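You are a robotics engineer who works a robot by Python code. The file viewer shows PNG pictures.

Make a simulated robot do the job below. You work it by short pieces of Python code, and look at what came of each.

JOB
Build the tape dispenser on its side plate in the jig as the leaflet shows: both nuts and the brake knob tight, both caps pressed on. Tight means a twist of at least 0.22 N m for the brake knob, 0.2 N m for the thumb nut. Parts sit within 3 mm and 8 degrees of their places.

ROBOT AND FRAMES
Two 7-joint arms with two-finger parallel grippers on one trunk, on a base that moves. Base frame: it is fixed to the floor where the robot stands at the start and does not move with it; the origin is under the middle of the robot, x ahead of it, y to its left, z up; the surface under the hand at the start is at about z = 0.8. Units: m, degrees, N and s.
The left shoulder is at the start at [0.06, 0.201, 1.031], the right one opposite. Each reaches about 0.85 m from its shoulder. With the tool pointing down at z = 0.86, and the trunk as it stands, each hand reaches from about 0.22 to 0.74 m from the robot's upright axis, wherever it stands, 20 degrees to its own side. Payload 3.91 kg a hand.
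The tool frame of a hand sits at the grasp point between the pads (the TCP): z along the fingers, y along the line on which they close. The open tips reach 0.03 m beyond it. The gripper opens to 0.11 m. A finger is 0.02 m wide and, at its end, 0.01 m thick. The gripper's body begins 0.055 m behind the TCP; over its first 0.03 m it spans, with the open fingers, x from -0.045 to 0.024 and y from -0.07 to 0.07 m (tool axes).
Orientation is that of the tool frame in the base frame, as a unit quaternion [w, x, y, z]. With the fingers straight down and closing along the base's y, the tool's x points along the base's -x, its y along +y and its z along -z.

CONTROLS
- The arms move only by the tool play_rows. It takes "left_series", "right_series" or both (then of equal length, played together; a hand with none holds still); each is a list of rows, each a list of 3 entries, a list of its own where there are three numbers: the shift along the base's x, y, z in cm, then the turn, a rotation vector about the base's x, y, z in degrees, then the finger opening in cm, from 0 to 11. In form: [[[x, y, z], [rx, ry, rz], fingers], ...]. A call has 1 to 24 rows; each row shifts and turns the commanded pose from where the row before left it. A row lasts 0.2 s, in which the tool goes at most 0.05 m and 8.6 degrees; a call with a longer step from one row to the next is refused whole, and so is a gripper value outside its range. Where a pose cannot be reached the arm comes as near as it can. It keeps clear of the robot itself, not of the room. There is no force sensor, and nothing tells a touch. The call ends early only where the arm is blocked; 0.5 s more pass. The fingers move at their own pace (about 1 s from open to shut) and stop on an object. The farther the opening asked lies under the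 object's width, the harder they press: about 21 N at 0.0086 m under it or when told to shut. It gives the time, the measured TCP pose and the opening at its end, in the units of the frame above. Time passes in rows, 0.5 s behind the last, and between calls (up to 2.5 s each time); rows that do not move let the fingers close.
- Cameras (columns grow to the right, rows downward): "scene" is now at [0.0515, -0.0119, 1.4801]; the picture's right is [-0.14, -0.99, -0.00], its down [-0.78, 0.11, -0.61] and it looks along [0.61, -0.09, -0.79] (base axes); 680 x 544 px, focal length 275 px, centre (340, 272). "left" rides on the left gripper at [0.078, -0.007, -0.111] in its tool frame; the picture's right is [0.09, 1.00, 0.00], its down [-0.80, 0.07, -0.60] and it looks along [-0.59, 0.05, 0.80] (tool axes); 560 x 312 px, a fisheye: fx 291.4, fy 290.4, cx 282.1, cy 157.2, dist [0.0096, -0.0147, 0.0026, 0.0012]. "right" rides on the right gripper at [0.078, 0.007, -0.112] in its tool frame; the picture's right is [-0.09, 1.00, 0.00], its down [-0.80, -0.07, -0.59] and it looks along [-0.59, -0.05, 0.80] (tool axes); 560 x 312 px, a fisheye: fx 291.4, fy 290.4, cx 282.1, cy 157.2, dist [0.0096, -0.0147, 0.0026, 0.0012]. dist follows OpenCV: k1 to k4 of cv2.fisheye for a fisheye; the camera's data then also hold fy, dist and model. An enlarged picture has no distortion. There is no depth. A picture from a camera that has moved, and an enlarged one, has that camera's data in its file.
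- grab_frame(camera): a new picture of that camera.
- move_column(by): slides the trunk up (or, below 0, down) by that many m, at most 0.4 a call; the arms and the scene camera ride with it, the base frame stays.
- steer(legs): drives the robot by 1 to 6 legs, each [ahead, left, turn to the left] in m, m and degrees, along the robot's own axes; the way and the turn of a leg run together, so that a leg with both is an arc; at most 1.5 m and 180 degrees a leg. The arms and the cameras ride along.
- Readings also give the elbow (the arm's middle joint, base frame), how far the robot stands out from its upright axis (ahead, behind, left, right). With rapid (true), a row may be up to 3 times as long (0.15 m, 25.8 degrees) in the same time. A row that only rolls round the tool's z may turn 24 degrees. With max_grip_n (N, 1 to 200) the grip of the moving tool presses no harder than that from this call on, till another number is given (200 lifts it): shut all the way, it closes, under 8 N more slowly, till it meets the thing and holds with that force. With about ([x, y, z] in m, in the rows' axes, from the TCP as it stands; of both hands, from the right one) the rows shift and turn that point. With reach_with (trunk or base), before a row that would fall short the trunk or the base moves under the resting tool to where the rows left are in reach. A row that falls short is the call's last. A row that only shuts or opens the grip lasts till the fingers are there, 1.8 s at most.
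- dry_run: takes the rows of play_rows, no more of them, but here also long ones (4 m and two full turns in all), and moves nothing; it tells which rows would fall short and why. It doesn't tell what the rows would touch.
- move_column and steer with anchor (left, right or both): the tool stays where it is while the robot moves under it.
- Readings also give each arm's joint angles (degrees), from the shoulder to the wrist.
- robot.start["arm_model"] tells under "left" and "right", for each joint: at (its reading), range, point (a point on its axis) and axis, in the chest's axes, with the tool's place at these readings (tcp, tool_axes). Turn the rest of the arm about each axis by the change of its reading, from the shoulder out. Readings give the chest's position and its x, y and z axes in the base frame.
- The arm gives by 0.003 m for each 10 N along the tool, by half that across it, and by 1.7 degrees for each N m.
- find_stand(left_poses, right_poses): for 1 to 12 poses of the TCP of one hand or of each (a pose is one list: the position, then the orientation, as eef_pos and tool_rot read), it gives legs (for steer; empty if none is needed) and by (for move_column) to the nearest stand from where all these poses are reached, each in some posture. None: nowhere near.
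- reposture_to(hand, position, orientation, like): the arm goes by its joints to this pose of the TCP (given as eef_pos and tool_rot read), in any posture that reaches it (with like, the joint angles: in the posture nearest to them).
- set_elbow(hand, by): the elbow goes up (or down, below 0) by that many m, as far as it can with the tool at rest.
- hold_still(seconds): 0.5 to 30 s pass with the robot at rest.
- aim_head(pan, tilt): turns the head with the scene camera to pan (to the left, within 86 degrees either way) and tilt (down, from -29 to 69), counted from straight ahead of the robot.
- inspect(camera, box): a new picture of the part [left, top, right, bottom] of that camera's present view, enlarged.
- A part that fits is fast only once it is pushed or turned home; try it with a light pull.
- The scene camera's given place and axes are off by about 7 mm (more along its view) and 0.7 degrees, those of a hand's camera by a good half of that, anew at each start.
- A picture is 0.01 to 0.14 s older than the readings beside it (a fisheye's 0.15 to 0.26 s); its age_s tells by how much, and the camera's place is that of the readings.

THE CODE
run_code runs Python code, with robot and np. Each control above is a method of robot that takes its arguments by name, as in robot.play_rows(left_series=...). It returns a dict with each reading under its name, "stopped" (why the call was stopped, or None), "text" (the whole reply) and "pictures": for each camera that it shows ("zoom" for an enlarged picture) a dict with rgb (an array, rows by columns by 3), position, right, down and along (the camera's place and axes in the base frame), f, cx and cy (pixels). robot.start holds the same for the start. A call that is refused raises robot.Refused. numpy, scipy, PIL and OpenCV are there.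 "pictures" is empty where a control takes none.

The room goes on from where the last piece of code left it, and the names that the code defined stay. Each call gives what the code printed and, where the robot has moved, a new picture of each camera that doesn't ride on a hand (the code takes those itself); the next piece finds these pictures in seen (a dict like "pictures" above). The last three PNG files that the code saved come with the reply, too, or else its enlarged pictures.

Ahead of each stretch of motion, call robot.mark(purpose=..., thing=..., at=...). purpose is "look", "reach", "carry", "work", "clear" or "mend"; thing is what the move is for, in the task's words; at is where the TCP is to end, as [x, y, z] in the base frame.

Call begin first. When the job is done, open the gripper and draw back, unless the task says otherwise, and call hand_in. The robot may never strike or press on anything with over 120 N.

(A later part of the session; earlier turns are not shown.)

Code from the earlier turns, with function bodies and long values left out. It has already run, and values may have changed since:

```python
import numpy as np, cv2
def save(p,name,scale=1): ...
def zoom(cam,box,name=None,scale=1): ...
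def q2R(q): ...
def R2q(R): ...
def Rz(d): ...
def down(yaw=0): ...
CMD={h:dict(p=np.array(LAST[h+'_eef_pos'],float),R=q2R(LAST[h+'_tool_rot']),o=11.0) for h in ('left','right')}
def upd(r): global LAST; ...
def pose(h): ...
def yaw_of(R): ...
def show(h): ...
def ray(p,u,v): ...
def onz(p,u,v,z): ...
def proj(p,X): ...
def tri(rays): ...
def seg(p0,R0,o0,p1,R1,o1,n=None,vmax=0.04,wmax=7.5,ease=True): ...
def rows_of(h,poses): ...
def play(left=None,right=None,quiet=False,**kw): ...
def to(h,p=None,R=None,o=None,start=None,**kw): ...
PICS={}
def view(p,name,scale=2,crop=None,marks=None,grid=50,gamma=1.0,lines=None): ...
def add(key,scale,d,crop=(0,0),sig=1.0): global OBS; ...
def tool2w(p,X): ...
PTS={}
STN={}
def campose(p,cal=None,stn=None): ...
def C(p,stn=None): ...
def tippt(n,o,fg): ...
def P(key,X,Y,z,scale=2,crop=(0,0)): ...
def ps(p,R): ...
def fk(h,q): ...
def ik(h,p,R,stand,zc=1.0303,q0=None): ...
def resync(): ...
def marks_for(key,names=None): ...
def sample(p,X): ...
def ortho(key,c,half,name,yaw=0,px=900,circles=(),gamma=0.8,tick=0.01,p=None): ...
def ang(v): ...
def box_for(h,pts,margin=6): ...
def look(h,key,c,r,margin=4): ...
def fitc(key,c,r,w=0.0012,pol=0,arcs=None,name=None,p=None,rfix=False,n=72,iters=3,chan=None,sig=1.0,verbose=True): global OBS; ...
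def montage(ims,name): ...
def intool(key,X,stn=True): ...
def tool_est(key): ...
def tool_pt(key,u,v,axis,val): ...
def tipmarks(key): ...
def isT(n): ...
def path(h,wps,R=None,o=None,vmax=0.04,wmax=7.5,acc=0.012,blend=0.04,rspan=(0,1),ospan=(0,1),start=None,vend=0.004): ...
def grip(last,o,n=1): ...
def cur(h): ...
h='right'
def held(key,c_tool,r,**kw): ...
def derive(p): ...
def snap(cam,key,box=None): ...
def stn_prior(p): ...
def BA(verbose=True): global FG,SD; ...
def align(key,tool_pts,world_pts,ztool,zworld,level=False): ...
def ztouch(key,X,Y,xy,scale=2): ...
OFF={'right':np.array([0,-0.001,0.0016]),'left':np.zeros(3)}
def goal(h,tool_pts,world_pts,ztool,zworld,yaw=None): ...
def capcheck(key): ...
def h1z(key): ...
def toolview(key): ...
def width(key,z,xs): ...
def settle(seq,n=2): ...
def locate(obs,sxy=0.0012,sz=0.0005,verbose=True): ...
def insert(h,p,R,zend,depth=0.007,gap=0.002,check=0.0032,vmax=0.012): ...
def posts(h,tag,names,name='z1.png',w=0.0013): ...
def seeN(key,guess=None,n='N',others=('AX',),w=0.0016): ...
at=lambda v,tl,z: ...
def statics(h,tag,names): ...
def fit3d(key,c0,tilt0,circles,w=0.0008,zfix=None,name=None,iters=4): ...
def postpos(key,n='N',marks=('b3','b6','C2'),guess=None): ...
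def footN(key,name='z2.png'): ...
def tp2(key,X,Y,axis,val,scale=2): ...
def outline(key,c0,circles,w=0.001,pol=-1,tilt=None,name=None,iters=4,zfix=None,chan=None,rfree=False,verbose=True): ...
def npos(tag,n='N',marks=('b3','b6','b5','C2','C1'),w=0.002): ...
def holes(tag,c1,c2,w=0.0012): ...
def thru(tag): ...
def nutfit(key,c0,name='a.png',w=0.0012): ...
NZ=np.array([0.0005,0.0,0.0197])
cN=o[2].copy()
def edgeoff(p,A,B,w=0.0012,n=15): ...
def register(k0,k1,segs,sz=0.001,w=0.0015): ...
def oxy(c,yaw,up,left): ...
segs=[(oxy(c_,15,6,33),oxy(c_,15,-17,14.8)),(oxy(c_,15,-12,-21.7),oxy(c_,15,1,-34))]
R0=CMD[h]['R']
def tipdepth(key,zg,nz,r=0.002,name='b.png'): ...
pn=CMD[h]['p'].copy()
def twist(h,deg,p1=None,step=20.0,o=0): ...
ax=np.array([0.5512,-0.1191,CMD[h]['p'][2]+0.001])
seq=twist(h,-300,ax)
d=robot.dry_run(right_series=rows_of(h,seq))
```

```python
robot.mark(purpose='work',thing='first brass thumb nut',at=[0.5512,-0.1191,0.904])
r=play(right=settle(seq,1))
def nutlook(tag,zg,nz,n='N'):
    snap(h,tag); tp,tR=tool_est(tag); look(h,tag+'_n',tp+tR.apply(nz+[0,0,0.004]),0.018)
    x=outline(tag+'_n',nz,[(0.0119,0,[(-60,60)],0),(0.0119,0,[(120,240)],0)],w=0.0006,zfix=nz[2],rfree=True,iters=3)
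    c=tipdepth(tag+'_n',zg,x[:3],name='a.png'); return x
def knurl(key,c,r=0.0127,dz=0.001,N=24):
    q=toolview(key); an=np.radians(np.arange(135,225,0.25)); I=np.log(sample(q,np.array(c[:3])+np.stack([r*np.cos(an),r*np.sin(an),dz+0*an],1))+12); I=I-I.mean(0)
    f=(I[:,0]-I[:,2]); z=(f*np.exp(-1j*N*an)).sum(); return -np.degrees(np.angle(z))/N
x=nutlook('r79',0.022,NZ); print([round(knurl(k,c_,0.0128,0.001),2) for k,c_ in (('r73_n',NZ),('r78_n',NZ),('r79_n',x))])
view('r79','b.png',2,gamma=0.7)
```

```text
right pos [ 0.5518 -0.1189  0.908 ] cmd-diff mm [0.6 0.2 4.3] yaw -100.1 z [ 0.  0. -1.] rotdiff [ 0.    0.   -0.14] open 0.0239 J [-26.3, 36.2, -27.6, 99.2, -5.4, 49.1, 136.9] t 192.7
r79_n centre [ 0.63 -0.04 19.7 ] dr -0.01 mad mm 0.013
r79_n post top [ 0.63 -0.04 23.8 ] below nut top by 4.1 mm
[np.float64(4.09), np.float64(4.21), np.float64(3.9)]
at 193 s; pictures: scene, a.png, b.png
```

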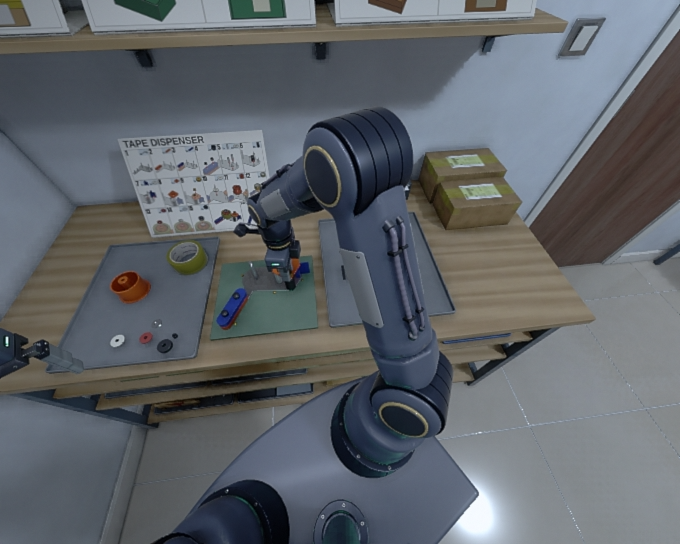

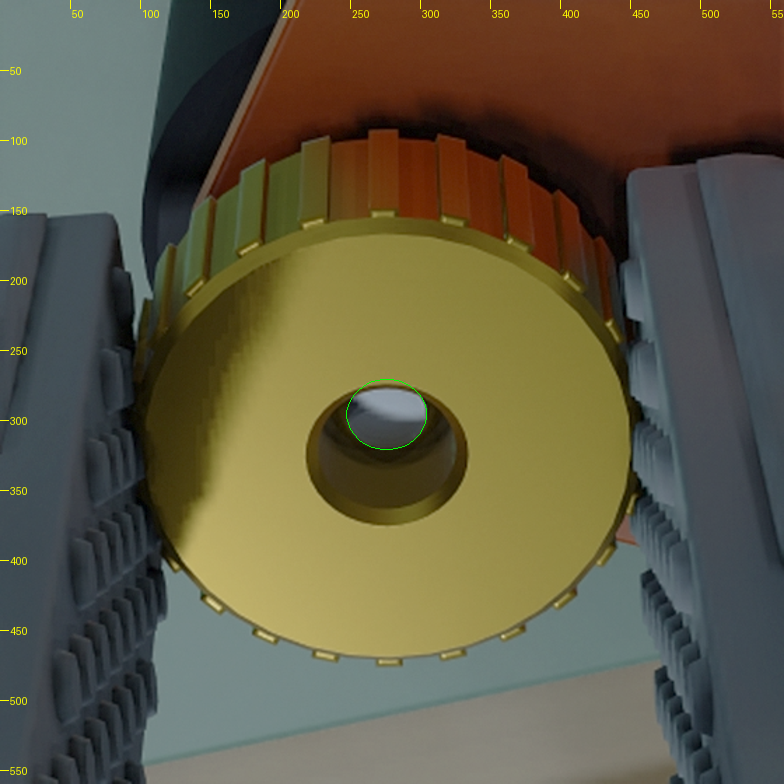

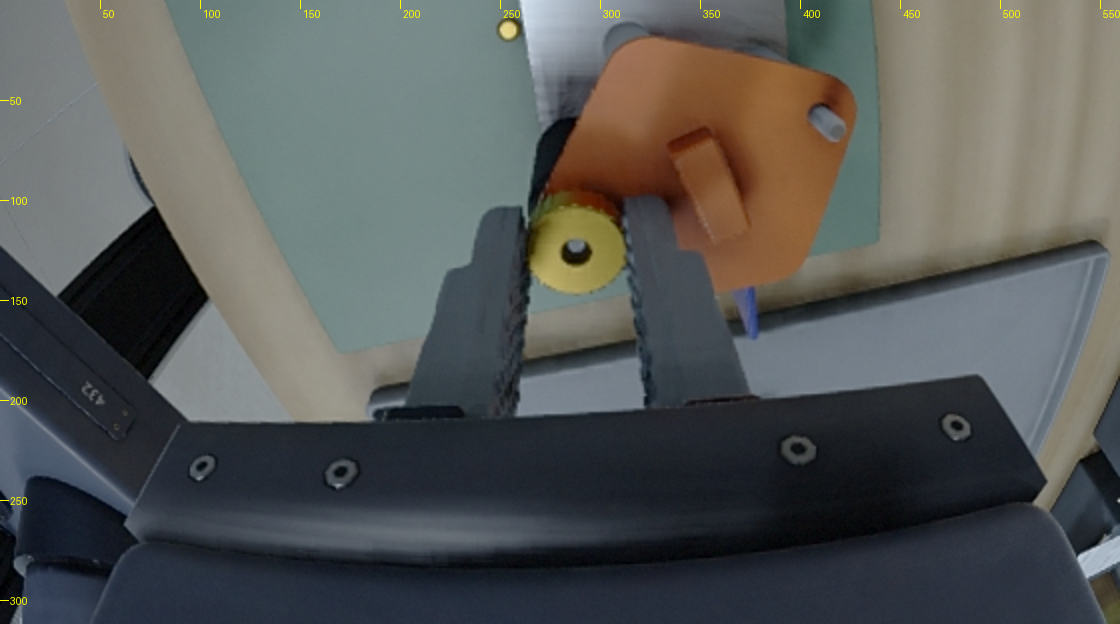

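```python
snap('scene','s79'); u=proj(C('s79'),np.array([0.551,-0.119,0.875])); snap('scene','s79_z',[u[0]-22,u[1]-20,u[0]+22,u[1]+16]); view('s79_z','a.png',1.3)
print(PICS['s79_z']['f'])
for k,c_ in (('r73_n',NZ),('r79_n',x[:3])):
    sc=1.5 if k=='r73_n' else 1.4
    for nm,(X,Y),xx in ((('knurl bottom',(432,109),12.85),('knurl top',(432,195),12.85),('body bottom',(470,118),12.45)) if k=='r73_n' else (('knurl bottom',(384,129),12.85),('knurl top',(384,211),12.85),('body bottom',(420,139),12.45))):
        print(k,nm,((tp2(k,X,Y,0,c_[0]+xx/1000,scale=sc)-c_)*1000).round(2))
for nm,Y in (('step',478),('groove',468),('end',453)):
    print(nm,[((tp2('r72_n',474,Y,0,0.00134-rr,scale=1.6))[2]*1000-42.06).round(2) for rr in (0.0033,0.0036,0.0039)])
# left camera view from the side
snap('left','l79'); view('l79','b.png',1.5)
```

```text
4154.9
r73_n knurl bottom [12.85  0.83  9.69]
r73_n knurl top [12.85  0.78  0.53]
r73_n body bottom [12.45  2.58  9.23]
r79_n knurl bottom [12.85  0.94  9.54]
r79_n knurl top [12.85  0.89  0.43]
r79_n body bottom [12.45  2.66  8.93]
step [np.float64(9.65), np.float64(10.27), np.float64(10.9)]
groove [np.float64(10.8), np.float64(11.43), np.float64(12.06)]
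end [np.float64(12.55), np.float64(13.18), np.float64(13.82)]
at 193 s; pictures: a.png, b.png
```

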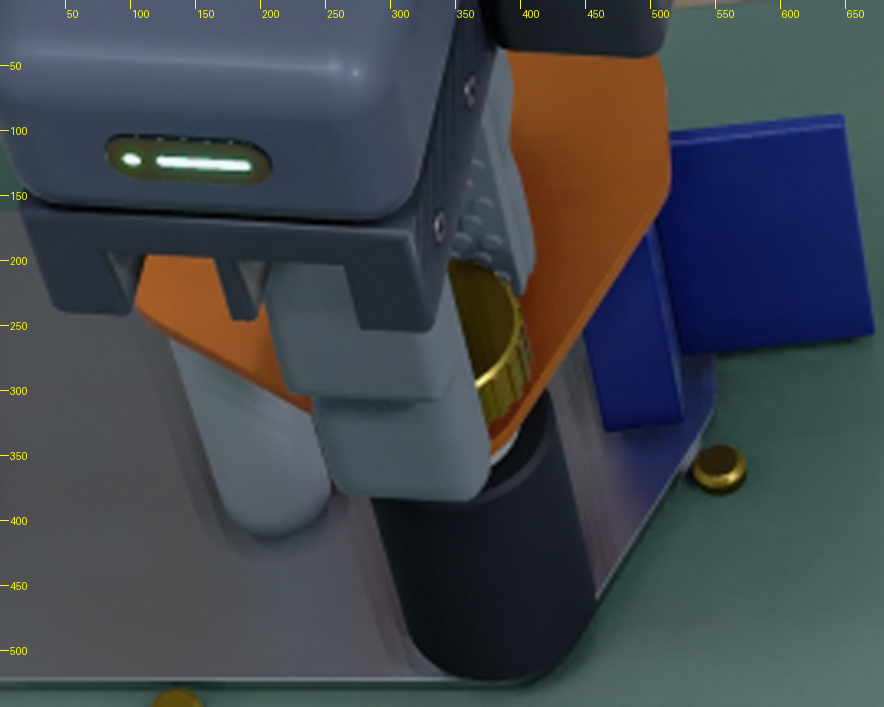

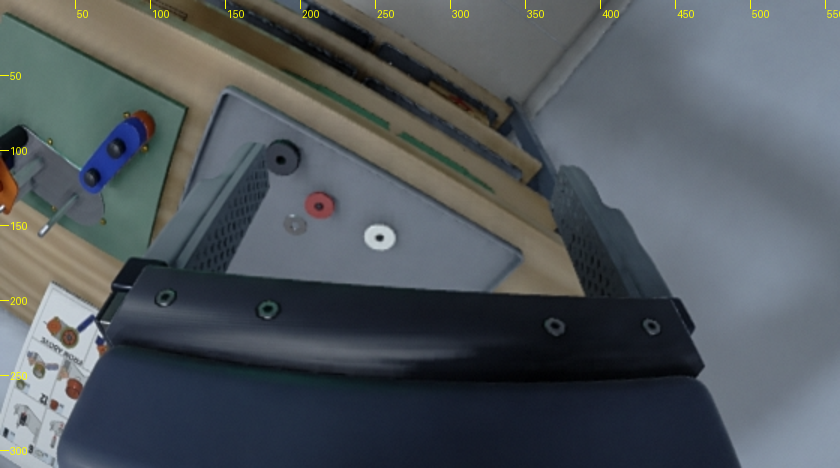

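```python
def ratchet(tag,axy,ztop,back,fwd,nz,zg,op=3.05,ztool=0.0200,thing='first brass thumb nut'):
    """open, wind back, close, turn clockwise; ztop: height of the part's top"""
    zc=ztop+ztool-OFF[h][2]; p=np.r_[axy,zc]
    robot.mark(purpose='work',thing=thing,at=[float(axy[0]),float(axy[1]),float(zc)])
    p0,R0,_=cur(h); seq=[(p,R0,0)] if np.linalg.norm(p-p0)>0.0015 else []
    q=seq[-1][0] if seq else p0
    seq+=[(q,R0,op)]; keep=dict(CMD[h]); CMD[h]=dict(p=q,R=R0,o=op); s2=twist(h,back,p,step=23,o=op); CMD[h]=keep
    r=play(right=seq+s2+grip(s2[-1],0,1)+grip(s2[-1],0,1)) if h=='right' else play(left=seq+s2+grip(s2[-1],0,2))
    if r['stopped']: return None
    xa=nutlook(tag+'a',zg,nz); ka=knurl(tag+'a_n',xa,0.0128,0.001)
    r=play(**{h:settle(twist(h,-fwd,p-[0,0,0.0008]),1)})
    xb=nutlook(tag+'b',zg-0.001,xa[:3]); kb=knurl(tag+'b_n',xb,0.0128,0.001); print('knurl phase',round(ka,2),round(kb,2)); return xb
def nutlook(tag,zg,nz,n='N'):
    snap(h,tag); tp,tR=tool_est(tag); look(h,tag+'_n',tp+tR.apply(nz+[0,0,0.004]),0.018)
    x=outline(tag+'_n',nz,[(0.0119,0,[(-60,60)],0),(0.0119,0,[(120,240)],0)],w=0.0012,iters=5,verbose=False)
    xh=outline(tag+'_n',x,[(0.004,0,[(70,290)],0)],w=0.0003,zfix=x[2],rfree=True,iters=2,verbose=False)
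    x=outline(tag+'_n',xh[:3],[(0.0119,0,[(-60,60)],0),(0.0119,0,[(120,240)],0)],w=0.00025,iters=2)
    c=tipdepth(tag+'_n',zg,x[:3],name='a.png' if tag[-1]!='a' else 'b.png'); return x
print(robot.dry_run(right_series=rows_of(h,twist(h,318,step=23)))['text'][:300])
x=ratchet('r80',[0.5512,-0.1191],0.8876,318,330,np.array([0.0,0,0.020]),0.024)
```

```text
every row is in reach
right pos [ 0.5507 -0.1188  0.9089] cmd-diff mm [-0.5  0.3  2.3] yaw -142.1 z [-0.001 -0.003 -1.   ] rotdiff [-0.15  0.07 -0.08] open 0.024 J [22.3, 39.5, 40.4, 99.5, -50.2, 64.7, -146.8] t 197.9
r80a_n centre [ 1.18 -0.05 20.46] dr -0.00 mad mm 0.017
r80a_n post top [ 1.18 -0.05 24.6 ] below nut top by 4.1 mm
right pos [ 0.5518 -0.1194  0.9069] cmd-diff mm [ 0.6 -0.3  1.1] yaw -112.0 z [ 0.001 -0.004 -1.   ] rotdiff [-0.25 -0.03 -0.02] open 0.024 J [-28.2, 36.8, -30.2, 99.4, -3.5, 49.0, 147.5] t 202.1
r80b_n centre [ 1.430e+00 -2.000e-02  2.008e+01] dr -0.00 mad mm 0.012
r80b_n post top [ 1.43e+00 -2.00e-02  2.33e+01] below nut top by 3.2 mm
knurl phase 7.05 6.69
at 202 s; pictures: scene, b.png, a.png
```

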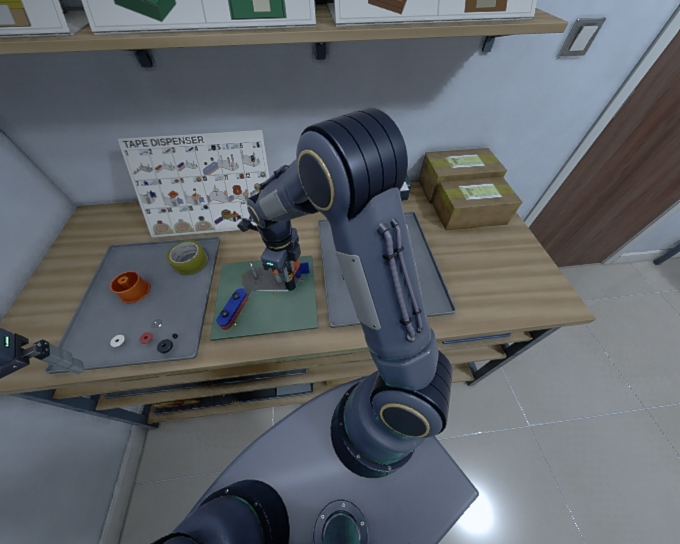

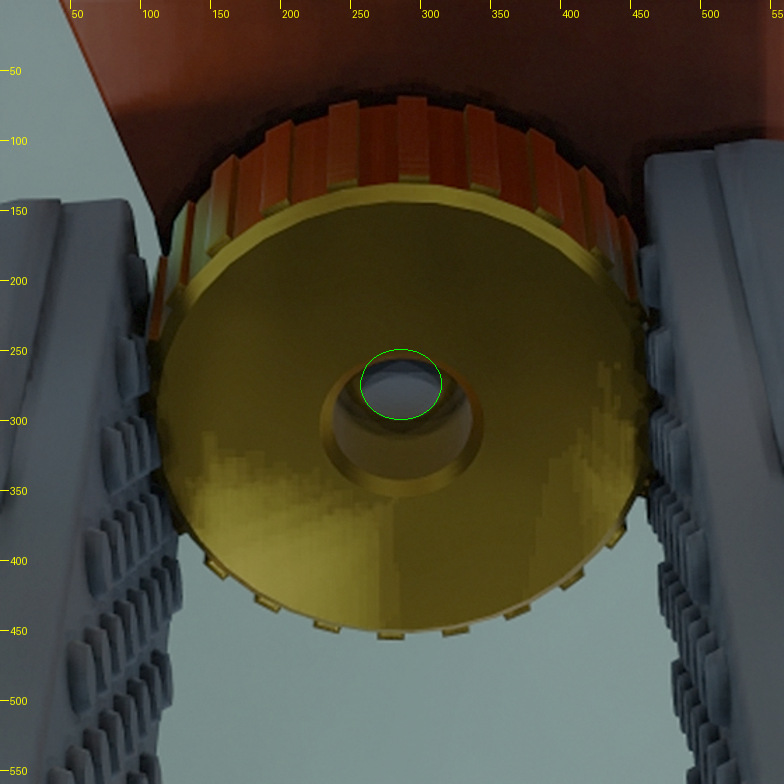

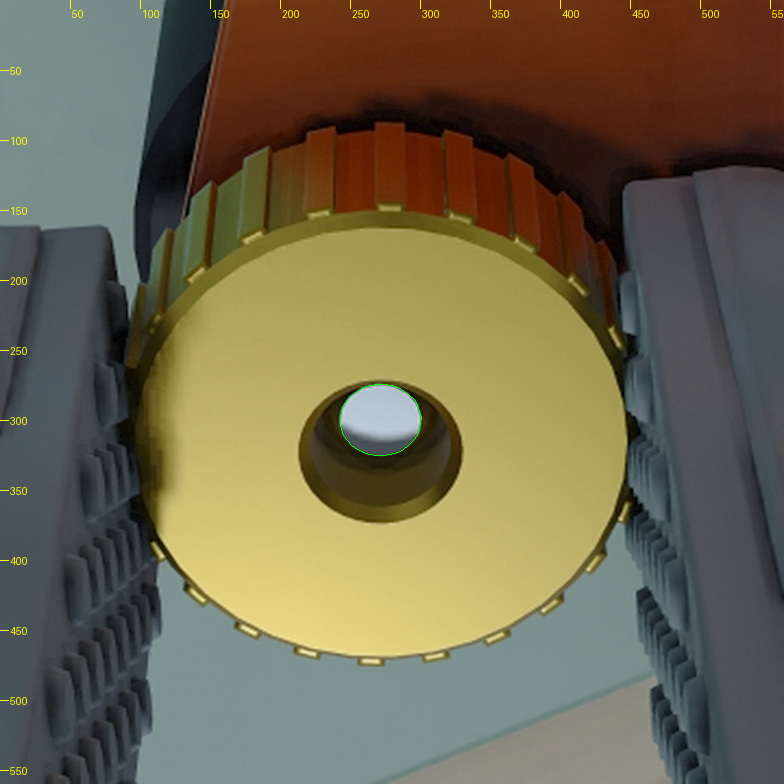

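```python
x=ratchet('r81',[0.5518,-0.1186],0.8867,332,335,np.array([0.0005,0,0.020]),0.023)
```

```text
right pos [ 0.5518 -0.1194  0.9067] cmd-diff mm [ 0.  -0.8  1. ] yaw -140.0 z [-0.002 -0.001 -1.   ] rotdiff [-0.04  0.11 -0.01] open 0.0241 J [23.0, 40.1, 41.2, 99.3, -50.7, 64.9, -148.6] t 207.6
r81a_n centre [ 1.12 -0.07 20.14] dr -0.00 mad mm 0.021
r81a_n post top [ 1.12  0.03 23.3 ] below nut top by 3.2 mm
right pos [ 0.5529 -0.119   0.9068] cmd-diff mm [ 1.1 -0.4  1.9] yaw -115.5 z [-0.004 -0.005 -1.   ] rotdiff [-0.28  0.23 -0.48] open 0.024 J [-29.2, 37.5, -31.8, 99.0, -1.8, 49.3, 149.6] t 212.0
r81b_n centre [ 1.31 -0.02 19.69] dr -0.00 mad mm 0.012
r81b_n post top [ 1.31e+00 -2.00e-02  2.20e+01] below nut top by 2.3 mm
knurl phase -6.72 7.34
at 212 s; pictures: scene, b.png, a.png
```

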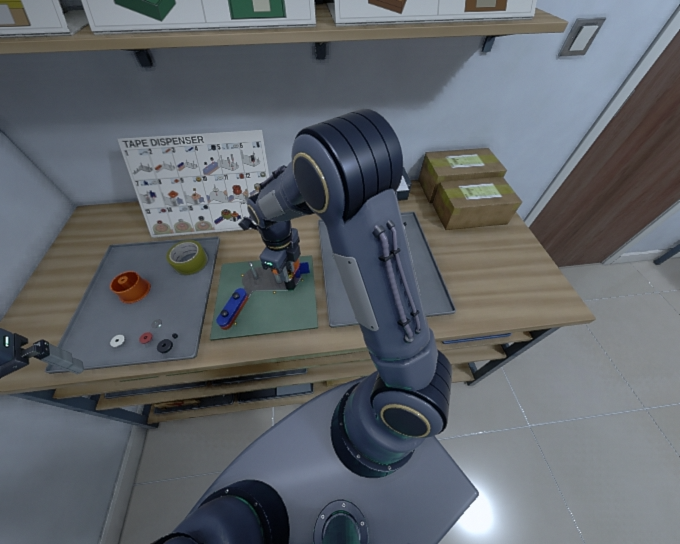

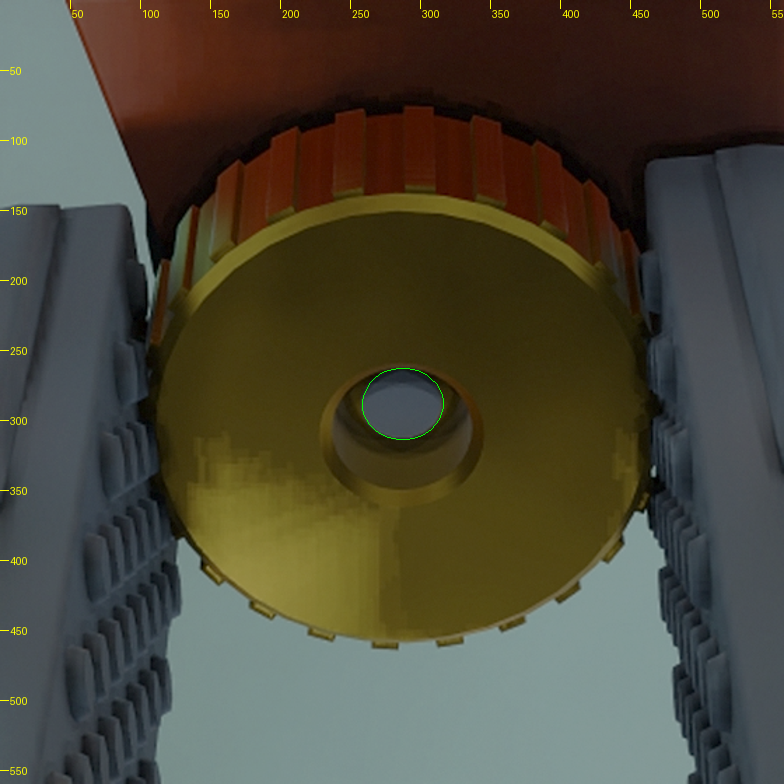

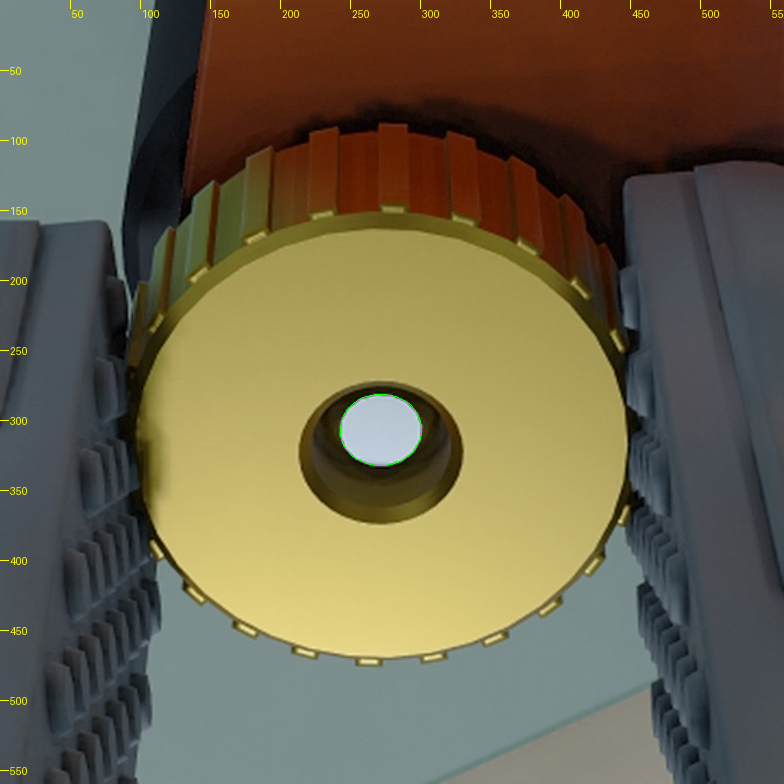

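```python
x=ratchet('r82',[0.5516,-0.1187],0.8859,335,335,np.array([0.001,0,0.020]),0.022)
```

```text
right pos [ 0.5518 -0.119   0.9073] cmd-diff mm [ 0.2 -0.3  2.4] yaw -139.9 z [-0.002 -0.007 -1.   ] rotdiff [-0.4   0.1   0.13] open 0.024 J [23.0, 40.4, 41.4, 99.3, -51.2, 65.3, -148.3] t 217.7
r82a_n centre [ 1.32 -0.04 20.34] dr -0.00 mad mm 0.021
r82a_n post top [ 1.32 -0.04 22.6 ] below nut top by 2.3 mm
right pos [ 0.5508 -0.119   0.9059] cmd-diff mm [-0.8 -0.3  1.8] yaw -115.2 z [-0.005 -0.003 -1.   ] rotdiff [-0.18  0.29 -0.16] open 0.024 J [-28.1, 37.2, -30.5, 99.2, -2.7, 48.9, 150.0] t 222.2
r82b_n centre [ 1.53 -0.02 19.98] dr -0.00 mad mm 0.011
r82b_n post top [ 1.53e+00 -2.00e-02  2.13e+01] below nut top by 1.3 mm
knurl phase -2.53 -2.96
at 222 s; pictures: scene, b.png, a.png
```

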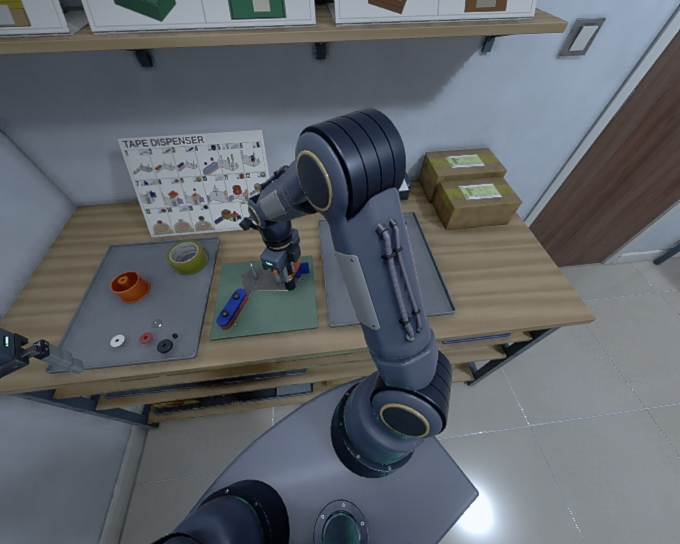

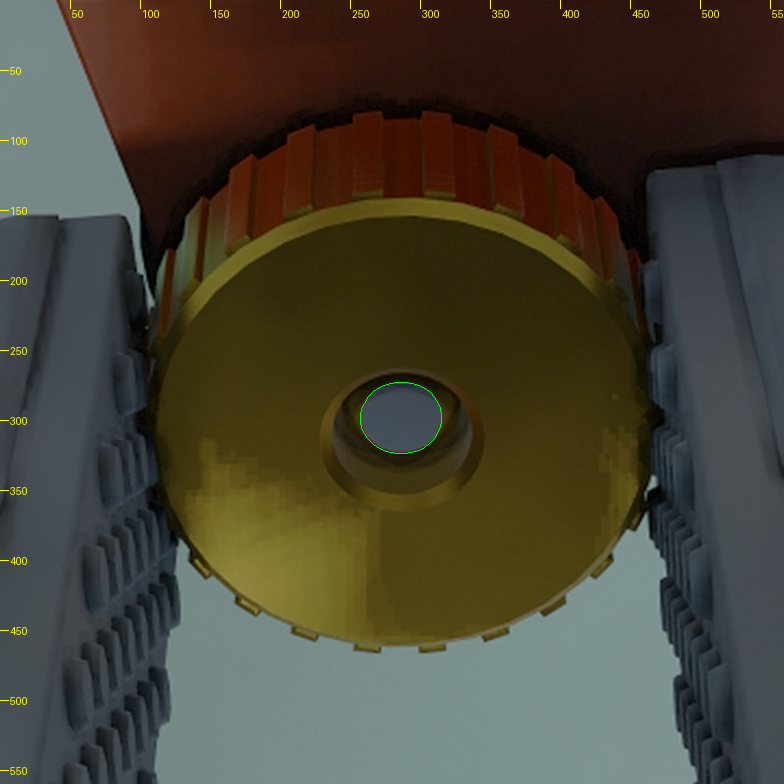

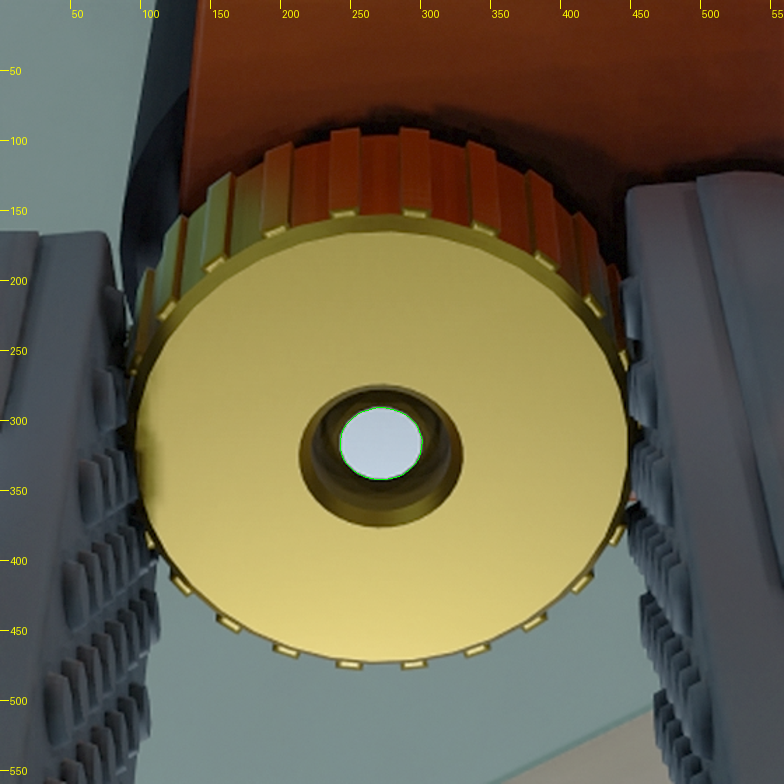

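```python
x=ratchet('r83',[0.5518,-0.1186],0.8850,335,180,np.array([0.001,0,0.020]),0.0215)
```

```text
right pos [ 0.5519 -0.1173  0.9058] cmd-diff mm [0.1 1.3 1.8] yaw -140.0 z [-0.006 -0.002 -1.   ] rotdiff [-0.12  0.32 -0.01] open 0.024 J [23.1, 40.5, 41.3, 99.1, -51.1, 65.2, -148.5] t 227.8
r83a_n centre [ 0.4  -0.05 20.22] dr -0.00 mad mm 0.026
r83a_n post top [ 0.4  -0.05 21.6 ] below nut top by 1.4 mm
right pos [ 0.5525 -0.1188  0.9039] cmd-diff mm [ 0.7 -0.2  0.7] yaw 40.2 z [-0.001  0.002 -1.   ] rotdiff [0.11 0.04 0.24] open 0.0239 J [-1.4, 33.7, 6.4, 99.4, -29.6, 53.4, 15.8] t 230.6
r83b_n centre [ 1.57 -0.03 18.49] dr -0.00 mad mm 0.035
r83b_n post top [ 1.57 -0.03 19.7 ] below nut top by 1.2 mm
knurl phase 2.21 -2.37
at 231 s; pictures: scene, b.png, a.png
```

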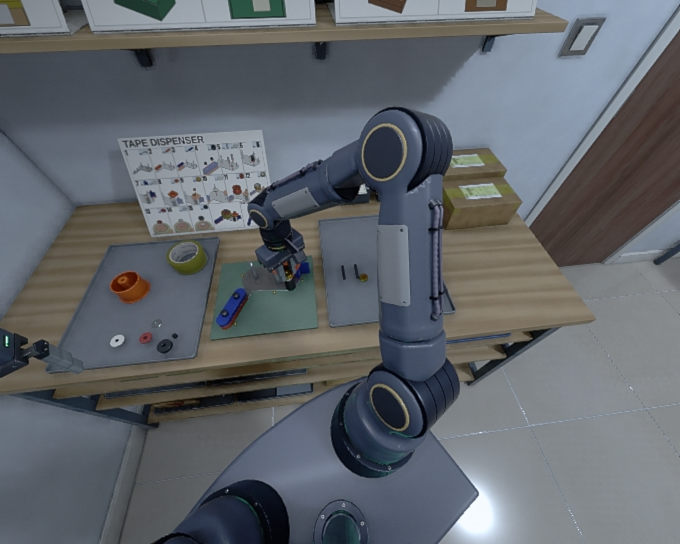

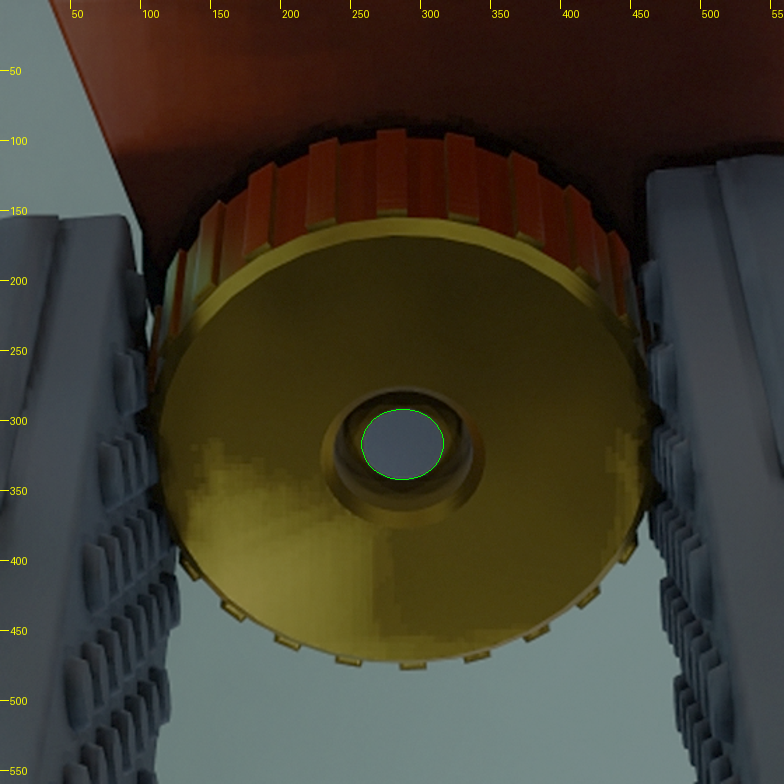

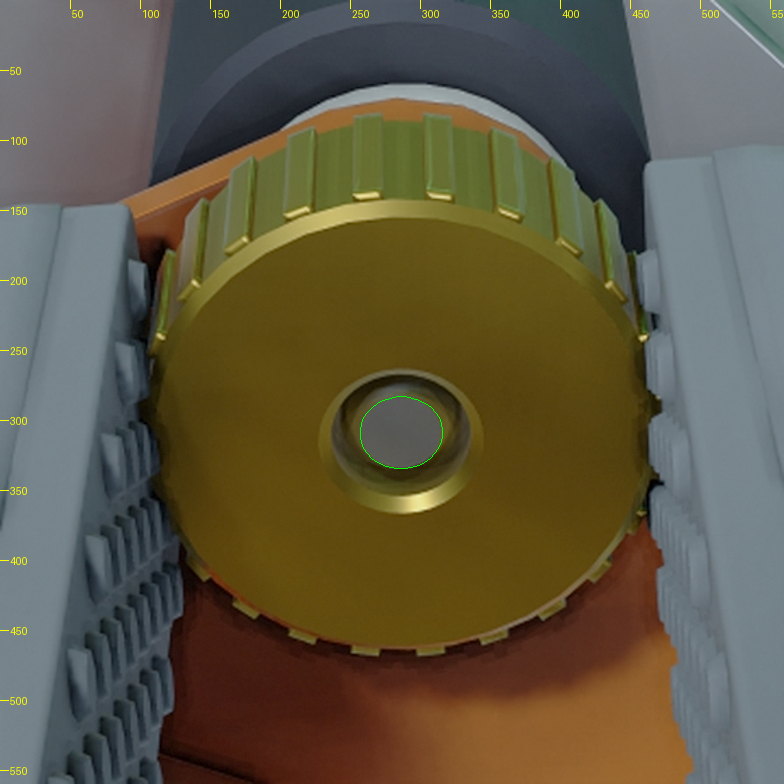

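```python
p0,R0,_=cur(h)
r=play(right=settle([(p0,Rz(-3)*R0,0),(p0,Rz(-6)*R0,0)],1))
x2=nutlook('r84',0.0197,x); print(knurl('r83b_n',x,0.0128,0.001),knurl('r84_n',x2,0.0128,0.001))
view('r84','b.png',2,gamma=0.7,marks=marks_for('r84',['b4','F','b3','b5','AX','b6','b1','b2']))
```

```text
right pos [ 0.5524 -0.1187  0.9038] cmd-diff mm [ 0.6 -0.1  0.6] yaw 34.3 z [ 0.005 -0.003 -1.   ] rotdiff [-0.15 -0.29  0.33] open 0.0236 J [-2.8, 33.6, 4.9, 99.5, -29.1, 53.0, 21.5] t 231.3
r84_n centre [ 2.42  0.   18.07] dr -0.00 mad mm 0.040
r84_n post top [ 2.42  0.   19.3 ] below nut top by 1.2 mm
-2.3742899938138473 4.142182830866208
at 231 s; pictures: scene, a.png, b.png
```

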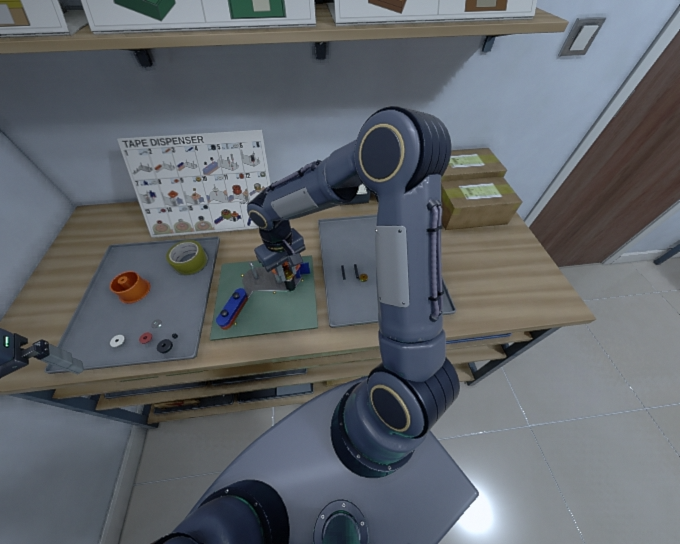

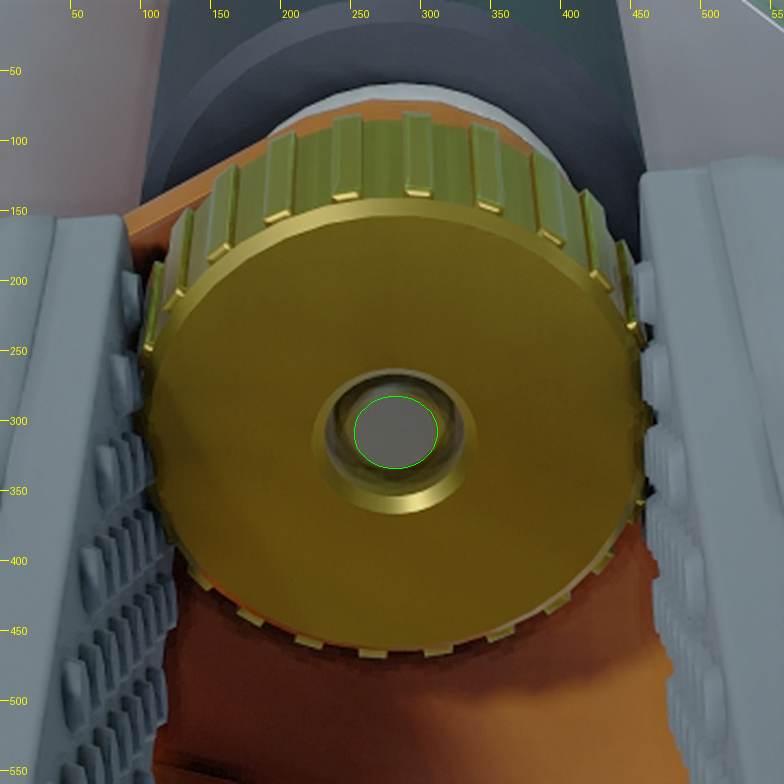

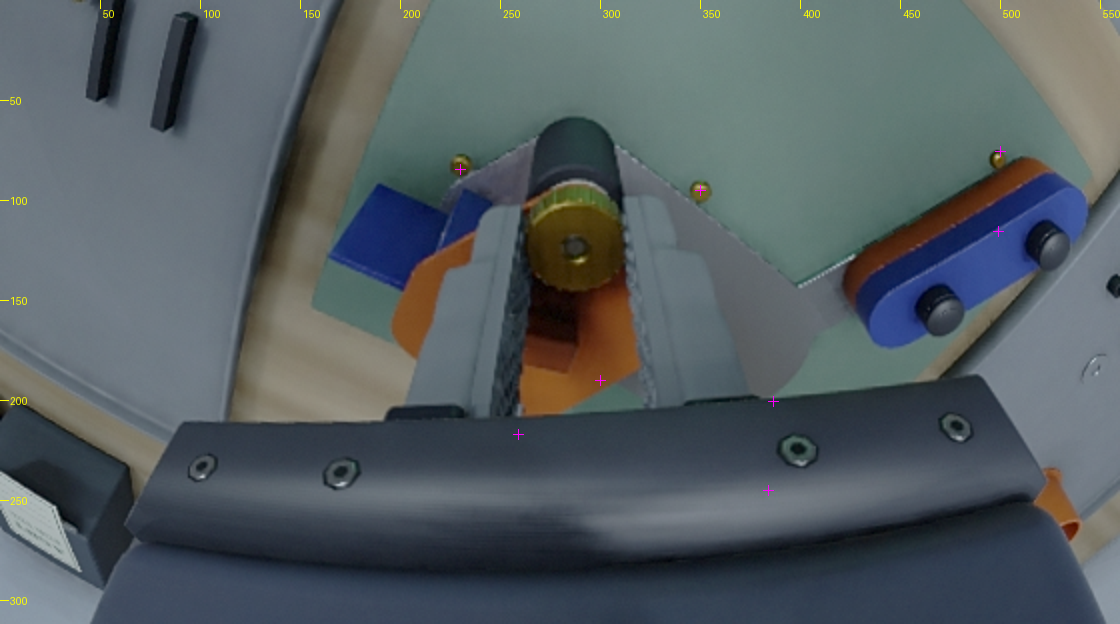

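```python
def stn_yaw(tag,names):
    ob=statics(h,tag,names); locate(ob,sz=0.001,verbose=False); ob=statics(h,tag,names)
    a=[intool(k,c) for k,n,c in ob]; return ang(a[0]-a[-1]),ob
ya,oba=stn_yaw('r84',('b4','b3','b2'))
p0=CMD[h]['p'].copy()
robot.mark(purpose='clear',thing='first brass thumb nut',at=[float(p0[0]),float(p0[1]),0.94])
r=play(right=grip(cur(h),3.05,1))
yb,obb=stn_yaw('r85',('b4','b3','b2')); print(ya,yb,'spring-back deg',yb-ya,'-> N m',abs(yb-ya)/1.7)
x3=nutlook('r85',0.0197,x2)
```

```text
fit r84b4 [ 0.57523 -0.15175  0.81557] d 5.73 mad 0.042 n 72
fit r84b3 [ 0.54119 -0.07035  0.81479] d 5.65 mad 0.032 n 72
fit r84b2 [0.44943 0.0264  0.81489] d 5.47 mad 0.145 n 72
fit r84b4 [ 0.57572 -0.15122  0.81557] d 5.73 mad 0.041 n 72
fit r84b3 [ 0.54211 -0.0694   0.81479] d 5.80 mad 0.096 n 64
fit r84b2 [0.45188 0.02617 0.81489] d 5.95 mad 0.113 n 72
right pos [ 0.5521 -0.1167  0.905 ] cmd-diff mm [0.3 1.9 1.8] yaw 33.8 z [ 0.004 -0.005 -1.   ] rotdiff [-0.3  -0.21 -0.17] open 0.0309 J [-2.9, 33.7, 4.7, 99.4, -29.0, 53.1, 22.0] t 232.7
fit r85b4 [ 0.57731 -0.15229  0.81557] d 5.73 mad 0.051 n 72
fit r85b3 [ 0.54132 -0.0718   0.81479] d 5.65 mad 0.033 n 71
fit r85b2 [0.45208 0.02866 0.81489] d 5.69 mad 0.048 n 72
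fit r85b4 [ 0.57588 -0.1512   0.81557] d 5.68 mad 0.050 n 72
fit r85b3 [ 0.54002 -0.07138  0.81479] d 5.61 mad 0.026 n 72
fit r85b2 [0.45136 0.02809 0.81489] d 5.63 mad 0.052 n 71
-90.88742938573806 -90.92322596852912 spring-back deg -0.03579658279106468 -> N m 0.021056813406508636
r85_n centre [ 2.93 -0.33 18.33] dr -0.00 mad mm 0.039
r85_n post top [ 2.93 -0.33 19.5 ] below nut top by 1.2 mm
at 233 s; pictures: scene, t.png, z1.png, a.png
```

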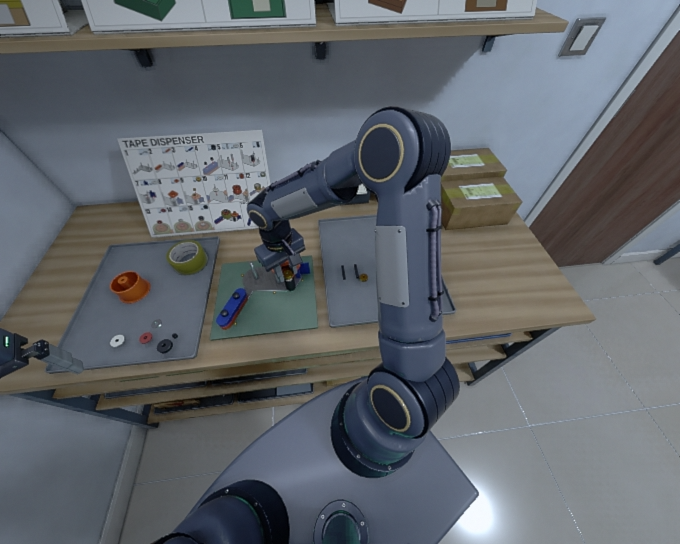

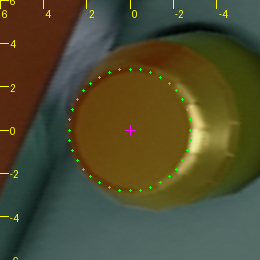

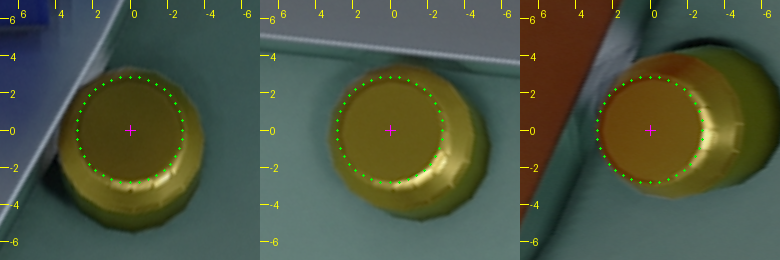

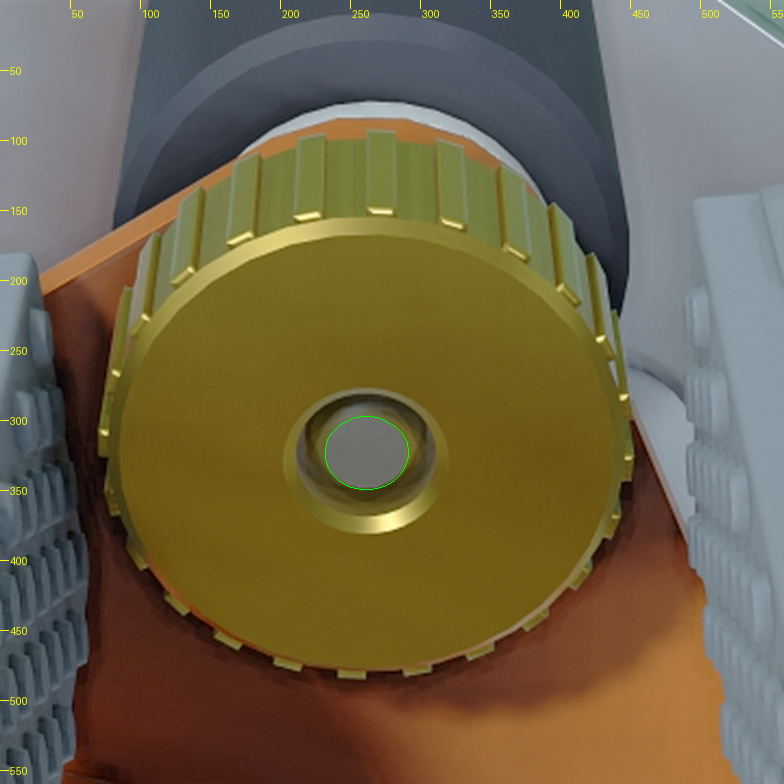

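```python
def coarse(k,c0,r,w):
    p=C(k); an=np.radians(np.arange(0,360,10)); D=np.stack([np.cos(an),np.sin(an),0*an],1); g=np.arange(-w,w+1e-9,0.00015)
    Cc=np.array(c0)+np.stack(np.meshgrid(g,g,[0.0],indexing='ij'),-1).reshape(-1,3)
    A=np.log(sample(p,Cc[:,None,:]+(r-0.00015)*D)+12); B=np.log(sample(p,Cc[:,None,:]+(r+0.00015)*D)+12); Ai=np.log(sample(p,Cc[:,None,:]+(r*0.6)*D)+12)
    sc=np.sqrt(np.linalg.norm(A-B,axis=2)).mean(1)-0.5*np.sqrt(np.linalg.norm(Ai-Ai.mean(1,keepdims=True),axis=2)).mean(1)
    return fitc(k,Cc[sc.argmax()],r,w=0.0003)
ims=[];Y={}
for tag in ('r84','r85'):
    STN.pop(('right',PICS[tag]['t']),None); a=[]
    for n in ('b4','b3','b2'):
        c,r_=coarse(tag+n,PTS[n],0.00282,0.005); ims.append(ortho(tag+n,c,0.007,None,px=200,circles=[(c,r_)],tick=.002)); a.append(intool(tag+n,c))
    Y[tag]=(ang(a[0]-a[2]),ang(a[0]-a[1]))
montage(ims,'a.png'); print(Y,np.array(Y['r85'])-Y['r84'])
```

```text
fit r84b4 [ 0.57523 -0.15175  0.81557] d 5.74 mad 0.042 n 72
fit r84b3 [ 0.54119 -0.07035  0.81479] d 5.65 mad 0.031 n 71
fit r84b2 [0.45474 0.03163 0.81489] d 5.65 mad 0.044 n 72
fit r85b4 [ 0.57731 -0.15229  0.81557] d 5.72 mad 0.051 n 72
fit r85b3 [ 0.54131 -0.07179  0.81479] d 5.64 mad 0.027 n 71
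fit r85b2 [0.45208 0.02866 0.81489] d 5.68 mad 0.049 n 71
{'r84': (-88.8460028831332, -78.23607705328608), 'r85': (-90.90741109708885, -80.31594431968385)} [-2.06140821 -2.07986727]
at 233 s; pictures: a.png
```

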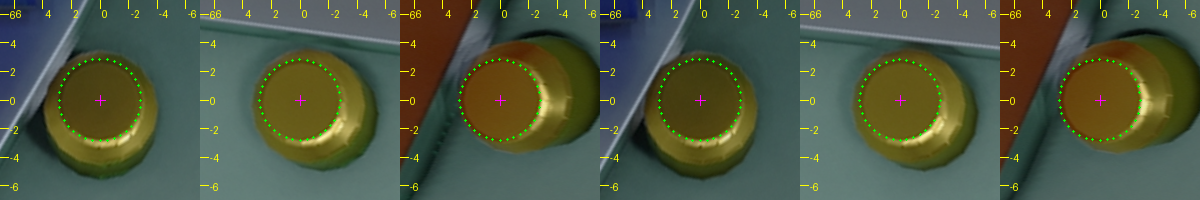

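```python
p0=CMD[h]['p'].copy(); pn2=np.array([0.5672,-0.3348,0.858])
robot.mark(purpose='reach',thing='second brass thumb nut',at=[0.5672,-0.3348,0.836])
seq=path(h,[[p0[0],p0[1],0.955],[pn2[0],pn2[1],0.925],pn2],R=down(48),o=3.8,rspan=(0.15,0.85),ospan=(0.25,0.6),blend=0.03,vend=0.003)
r=play(right=settle(seq))
snap(h,'r86'); look(h,'r86_n',[0.5672,-0.3345,0.814],0.02); view('r86','b.png',2,gamma=0.8)
c0=intool('r86_n',np.array([0.5672,-0.3345,0.8178]))
ch,rh=held('r86_n',c0,0.004,w=0.002); ch,rh=held('r86_n',ch,0.004,w=0.0004)
xn=outline('r86_n',ch,[(0.0119,0,[(-60,60)],0),(0.0119,0,[(120,240)],0)],w=0.0003,iters=3,name='a.png')
```

```text
right pos [ 0.5663 -0.3335  0.8588] cmd-diff mm [-0.9  1.3  0.8] yaw 47.8 z [ 0.001  0.003 -1.   ] rotdiff [ 0.15 -0.06 -0.2 ] open 0.038 J [24.3, 22.7, -1.7, 112.1, -27.8, 39.4, -23.0] t 235.4
held [-0.64 -0.62 41.49] d 7.64
held [-0.63 -0.65 41.49] d 7.69
r86_n centre [-0.46 -0.63 41.46] dr -0.00 mad mm 0.023
at 235 s; pictures: scene, b.png, a.png
```

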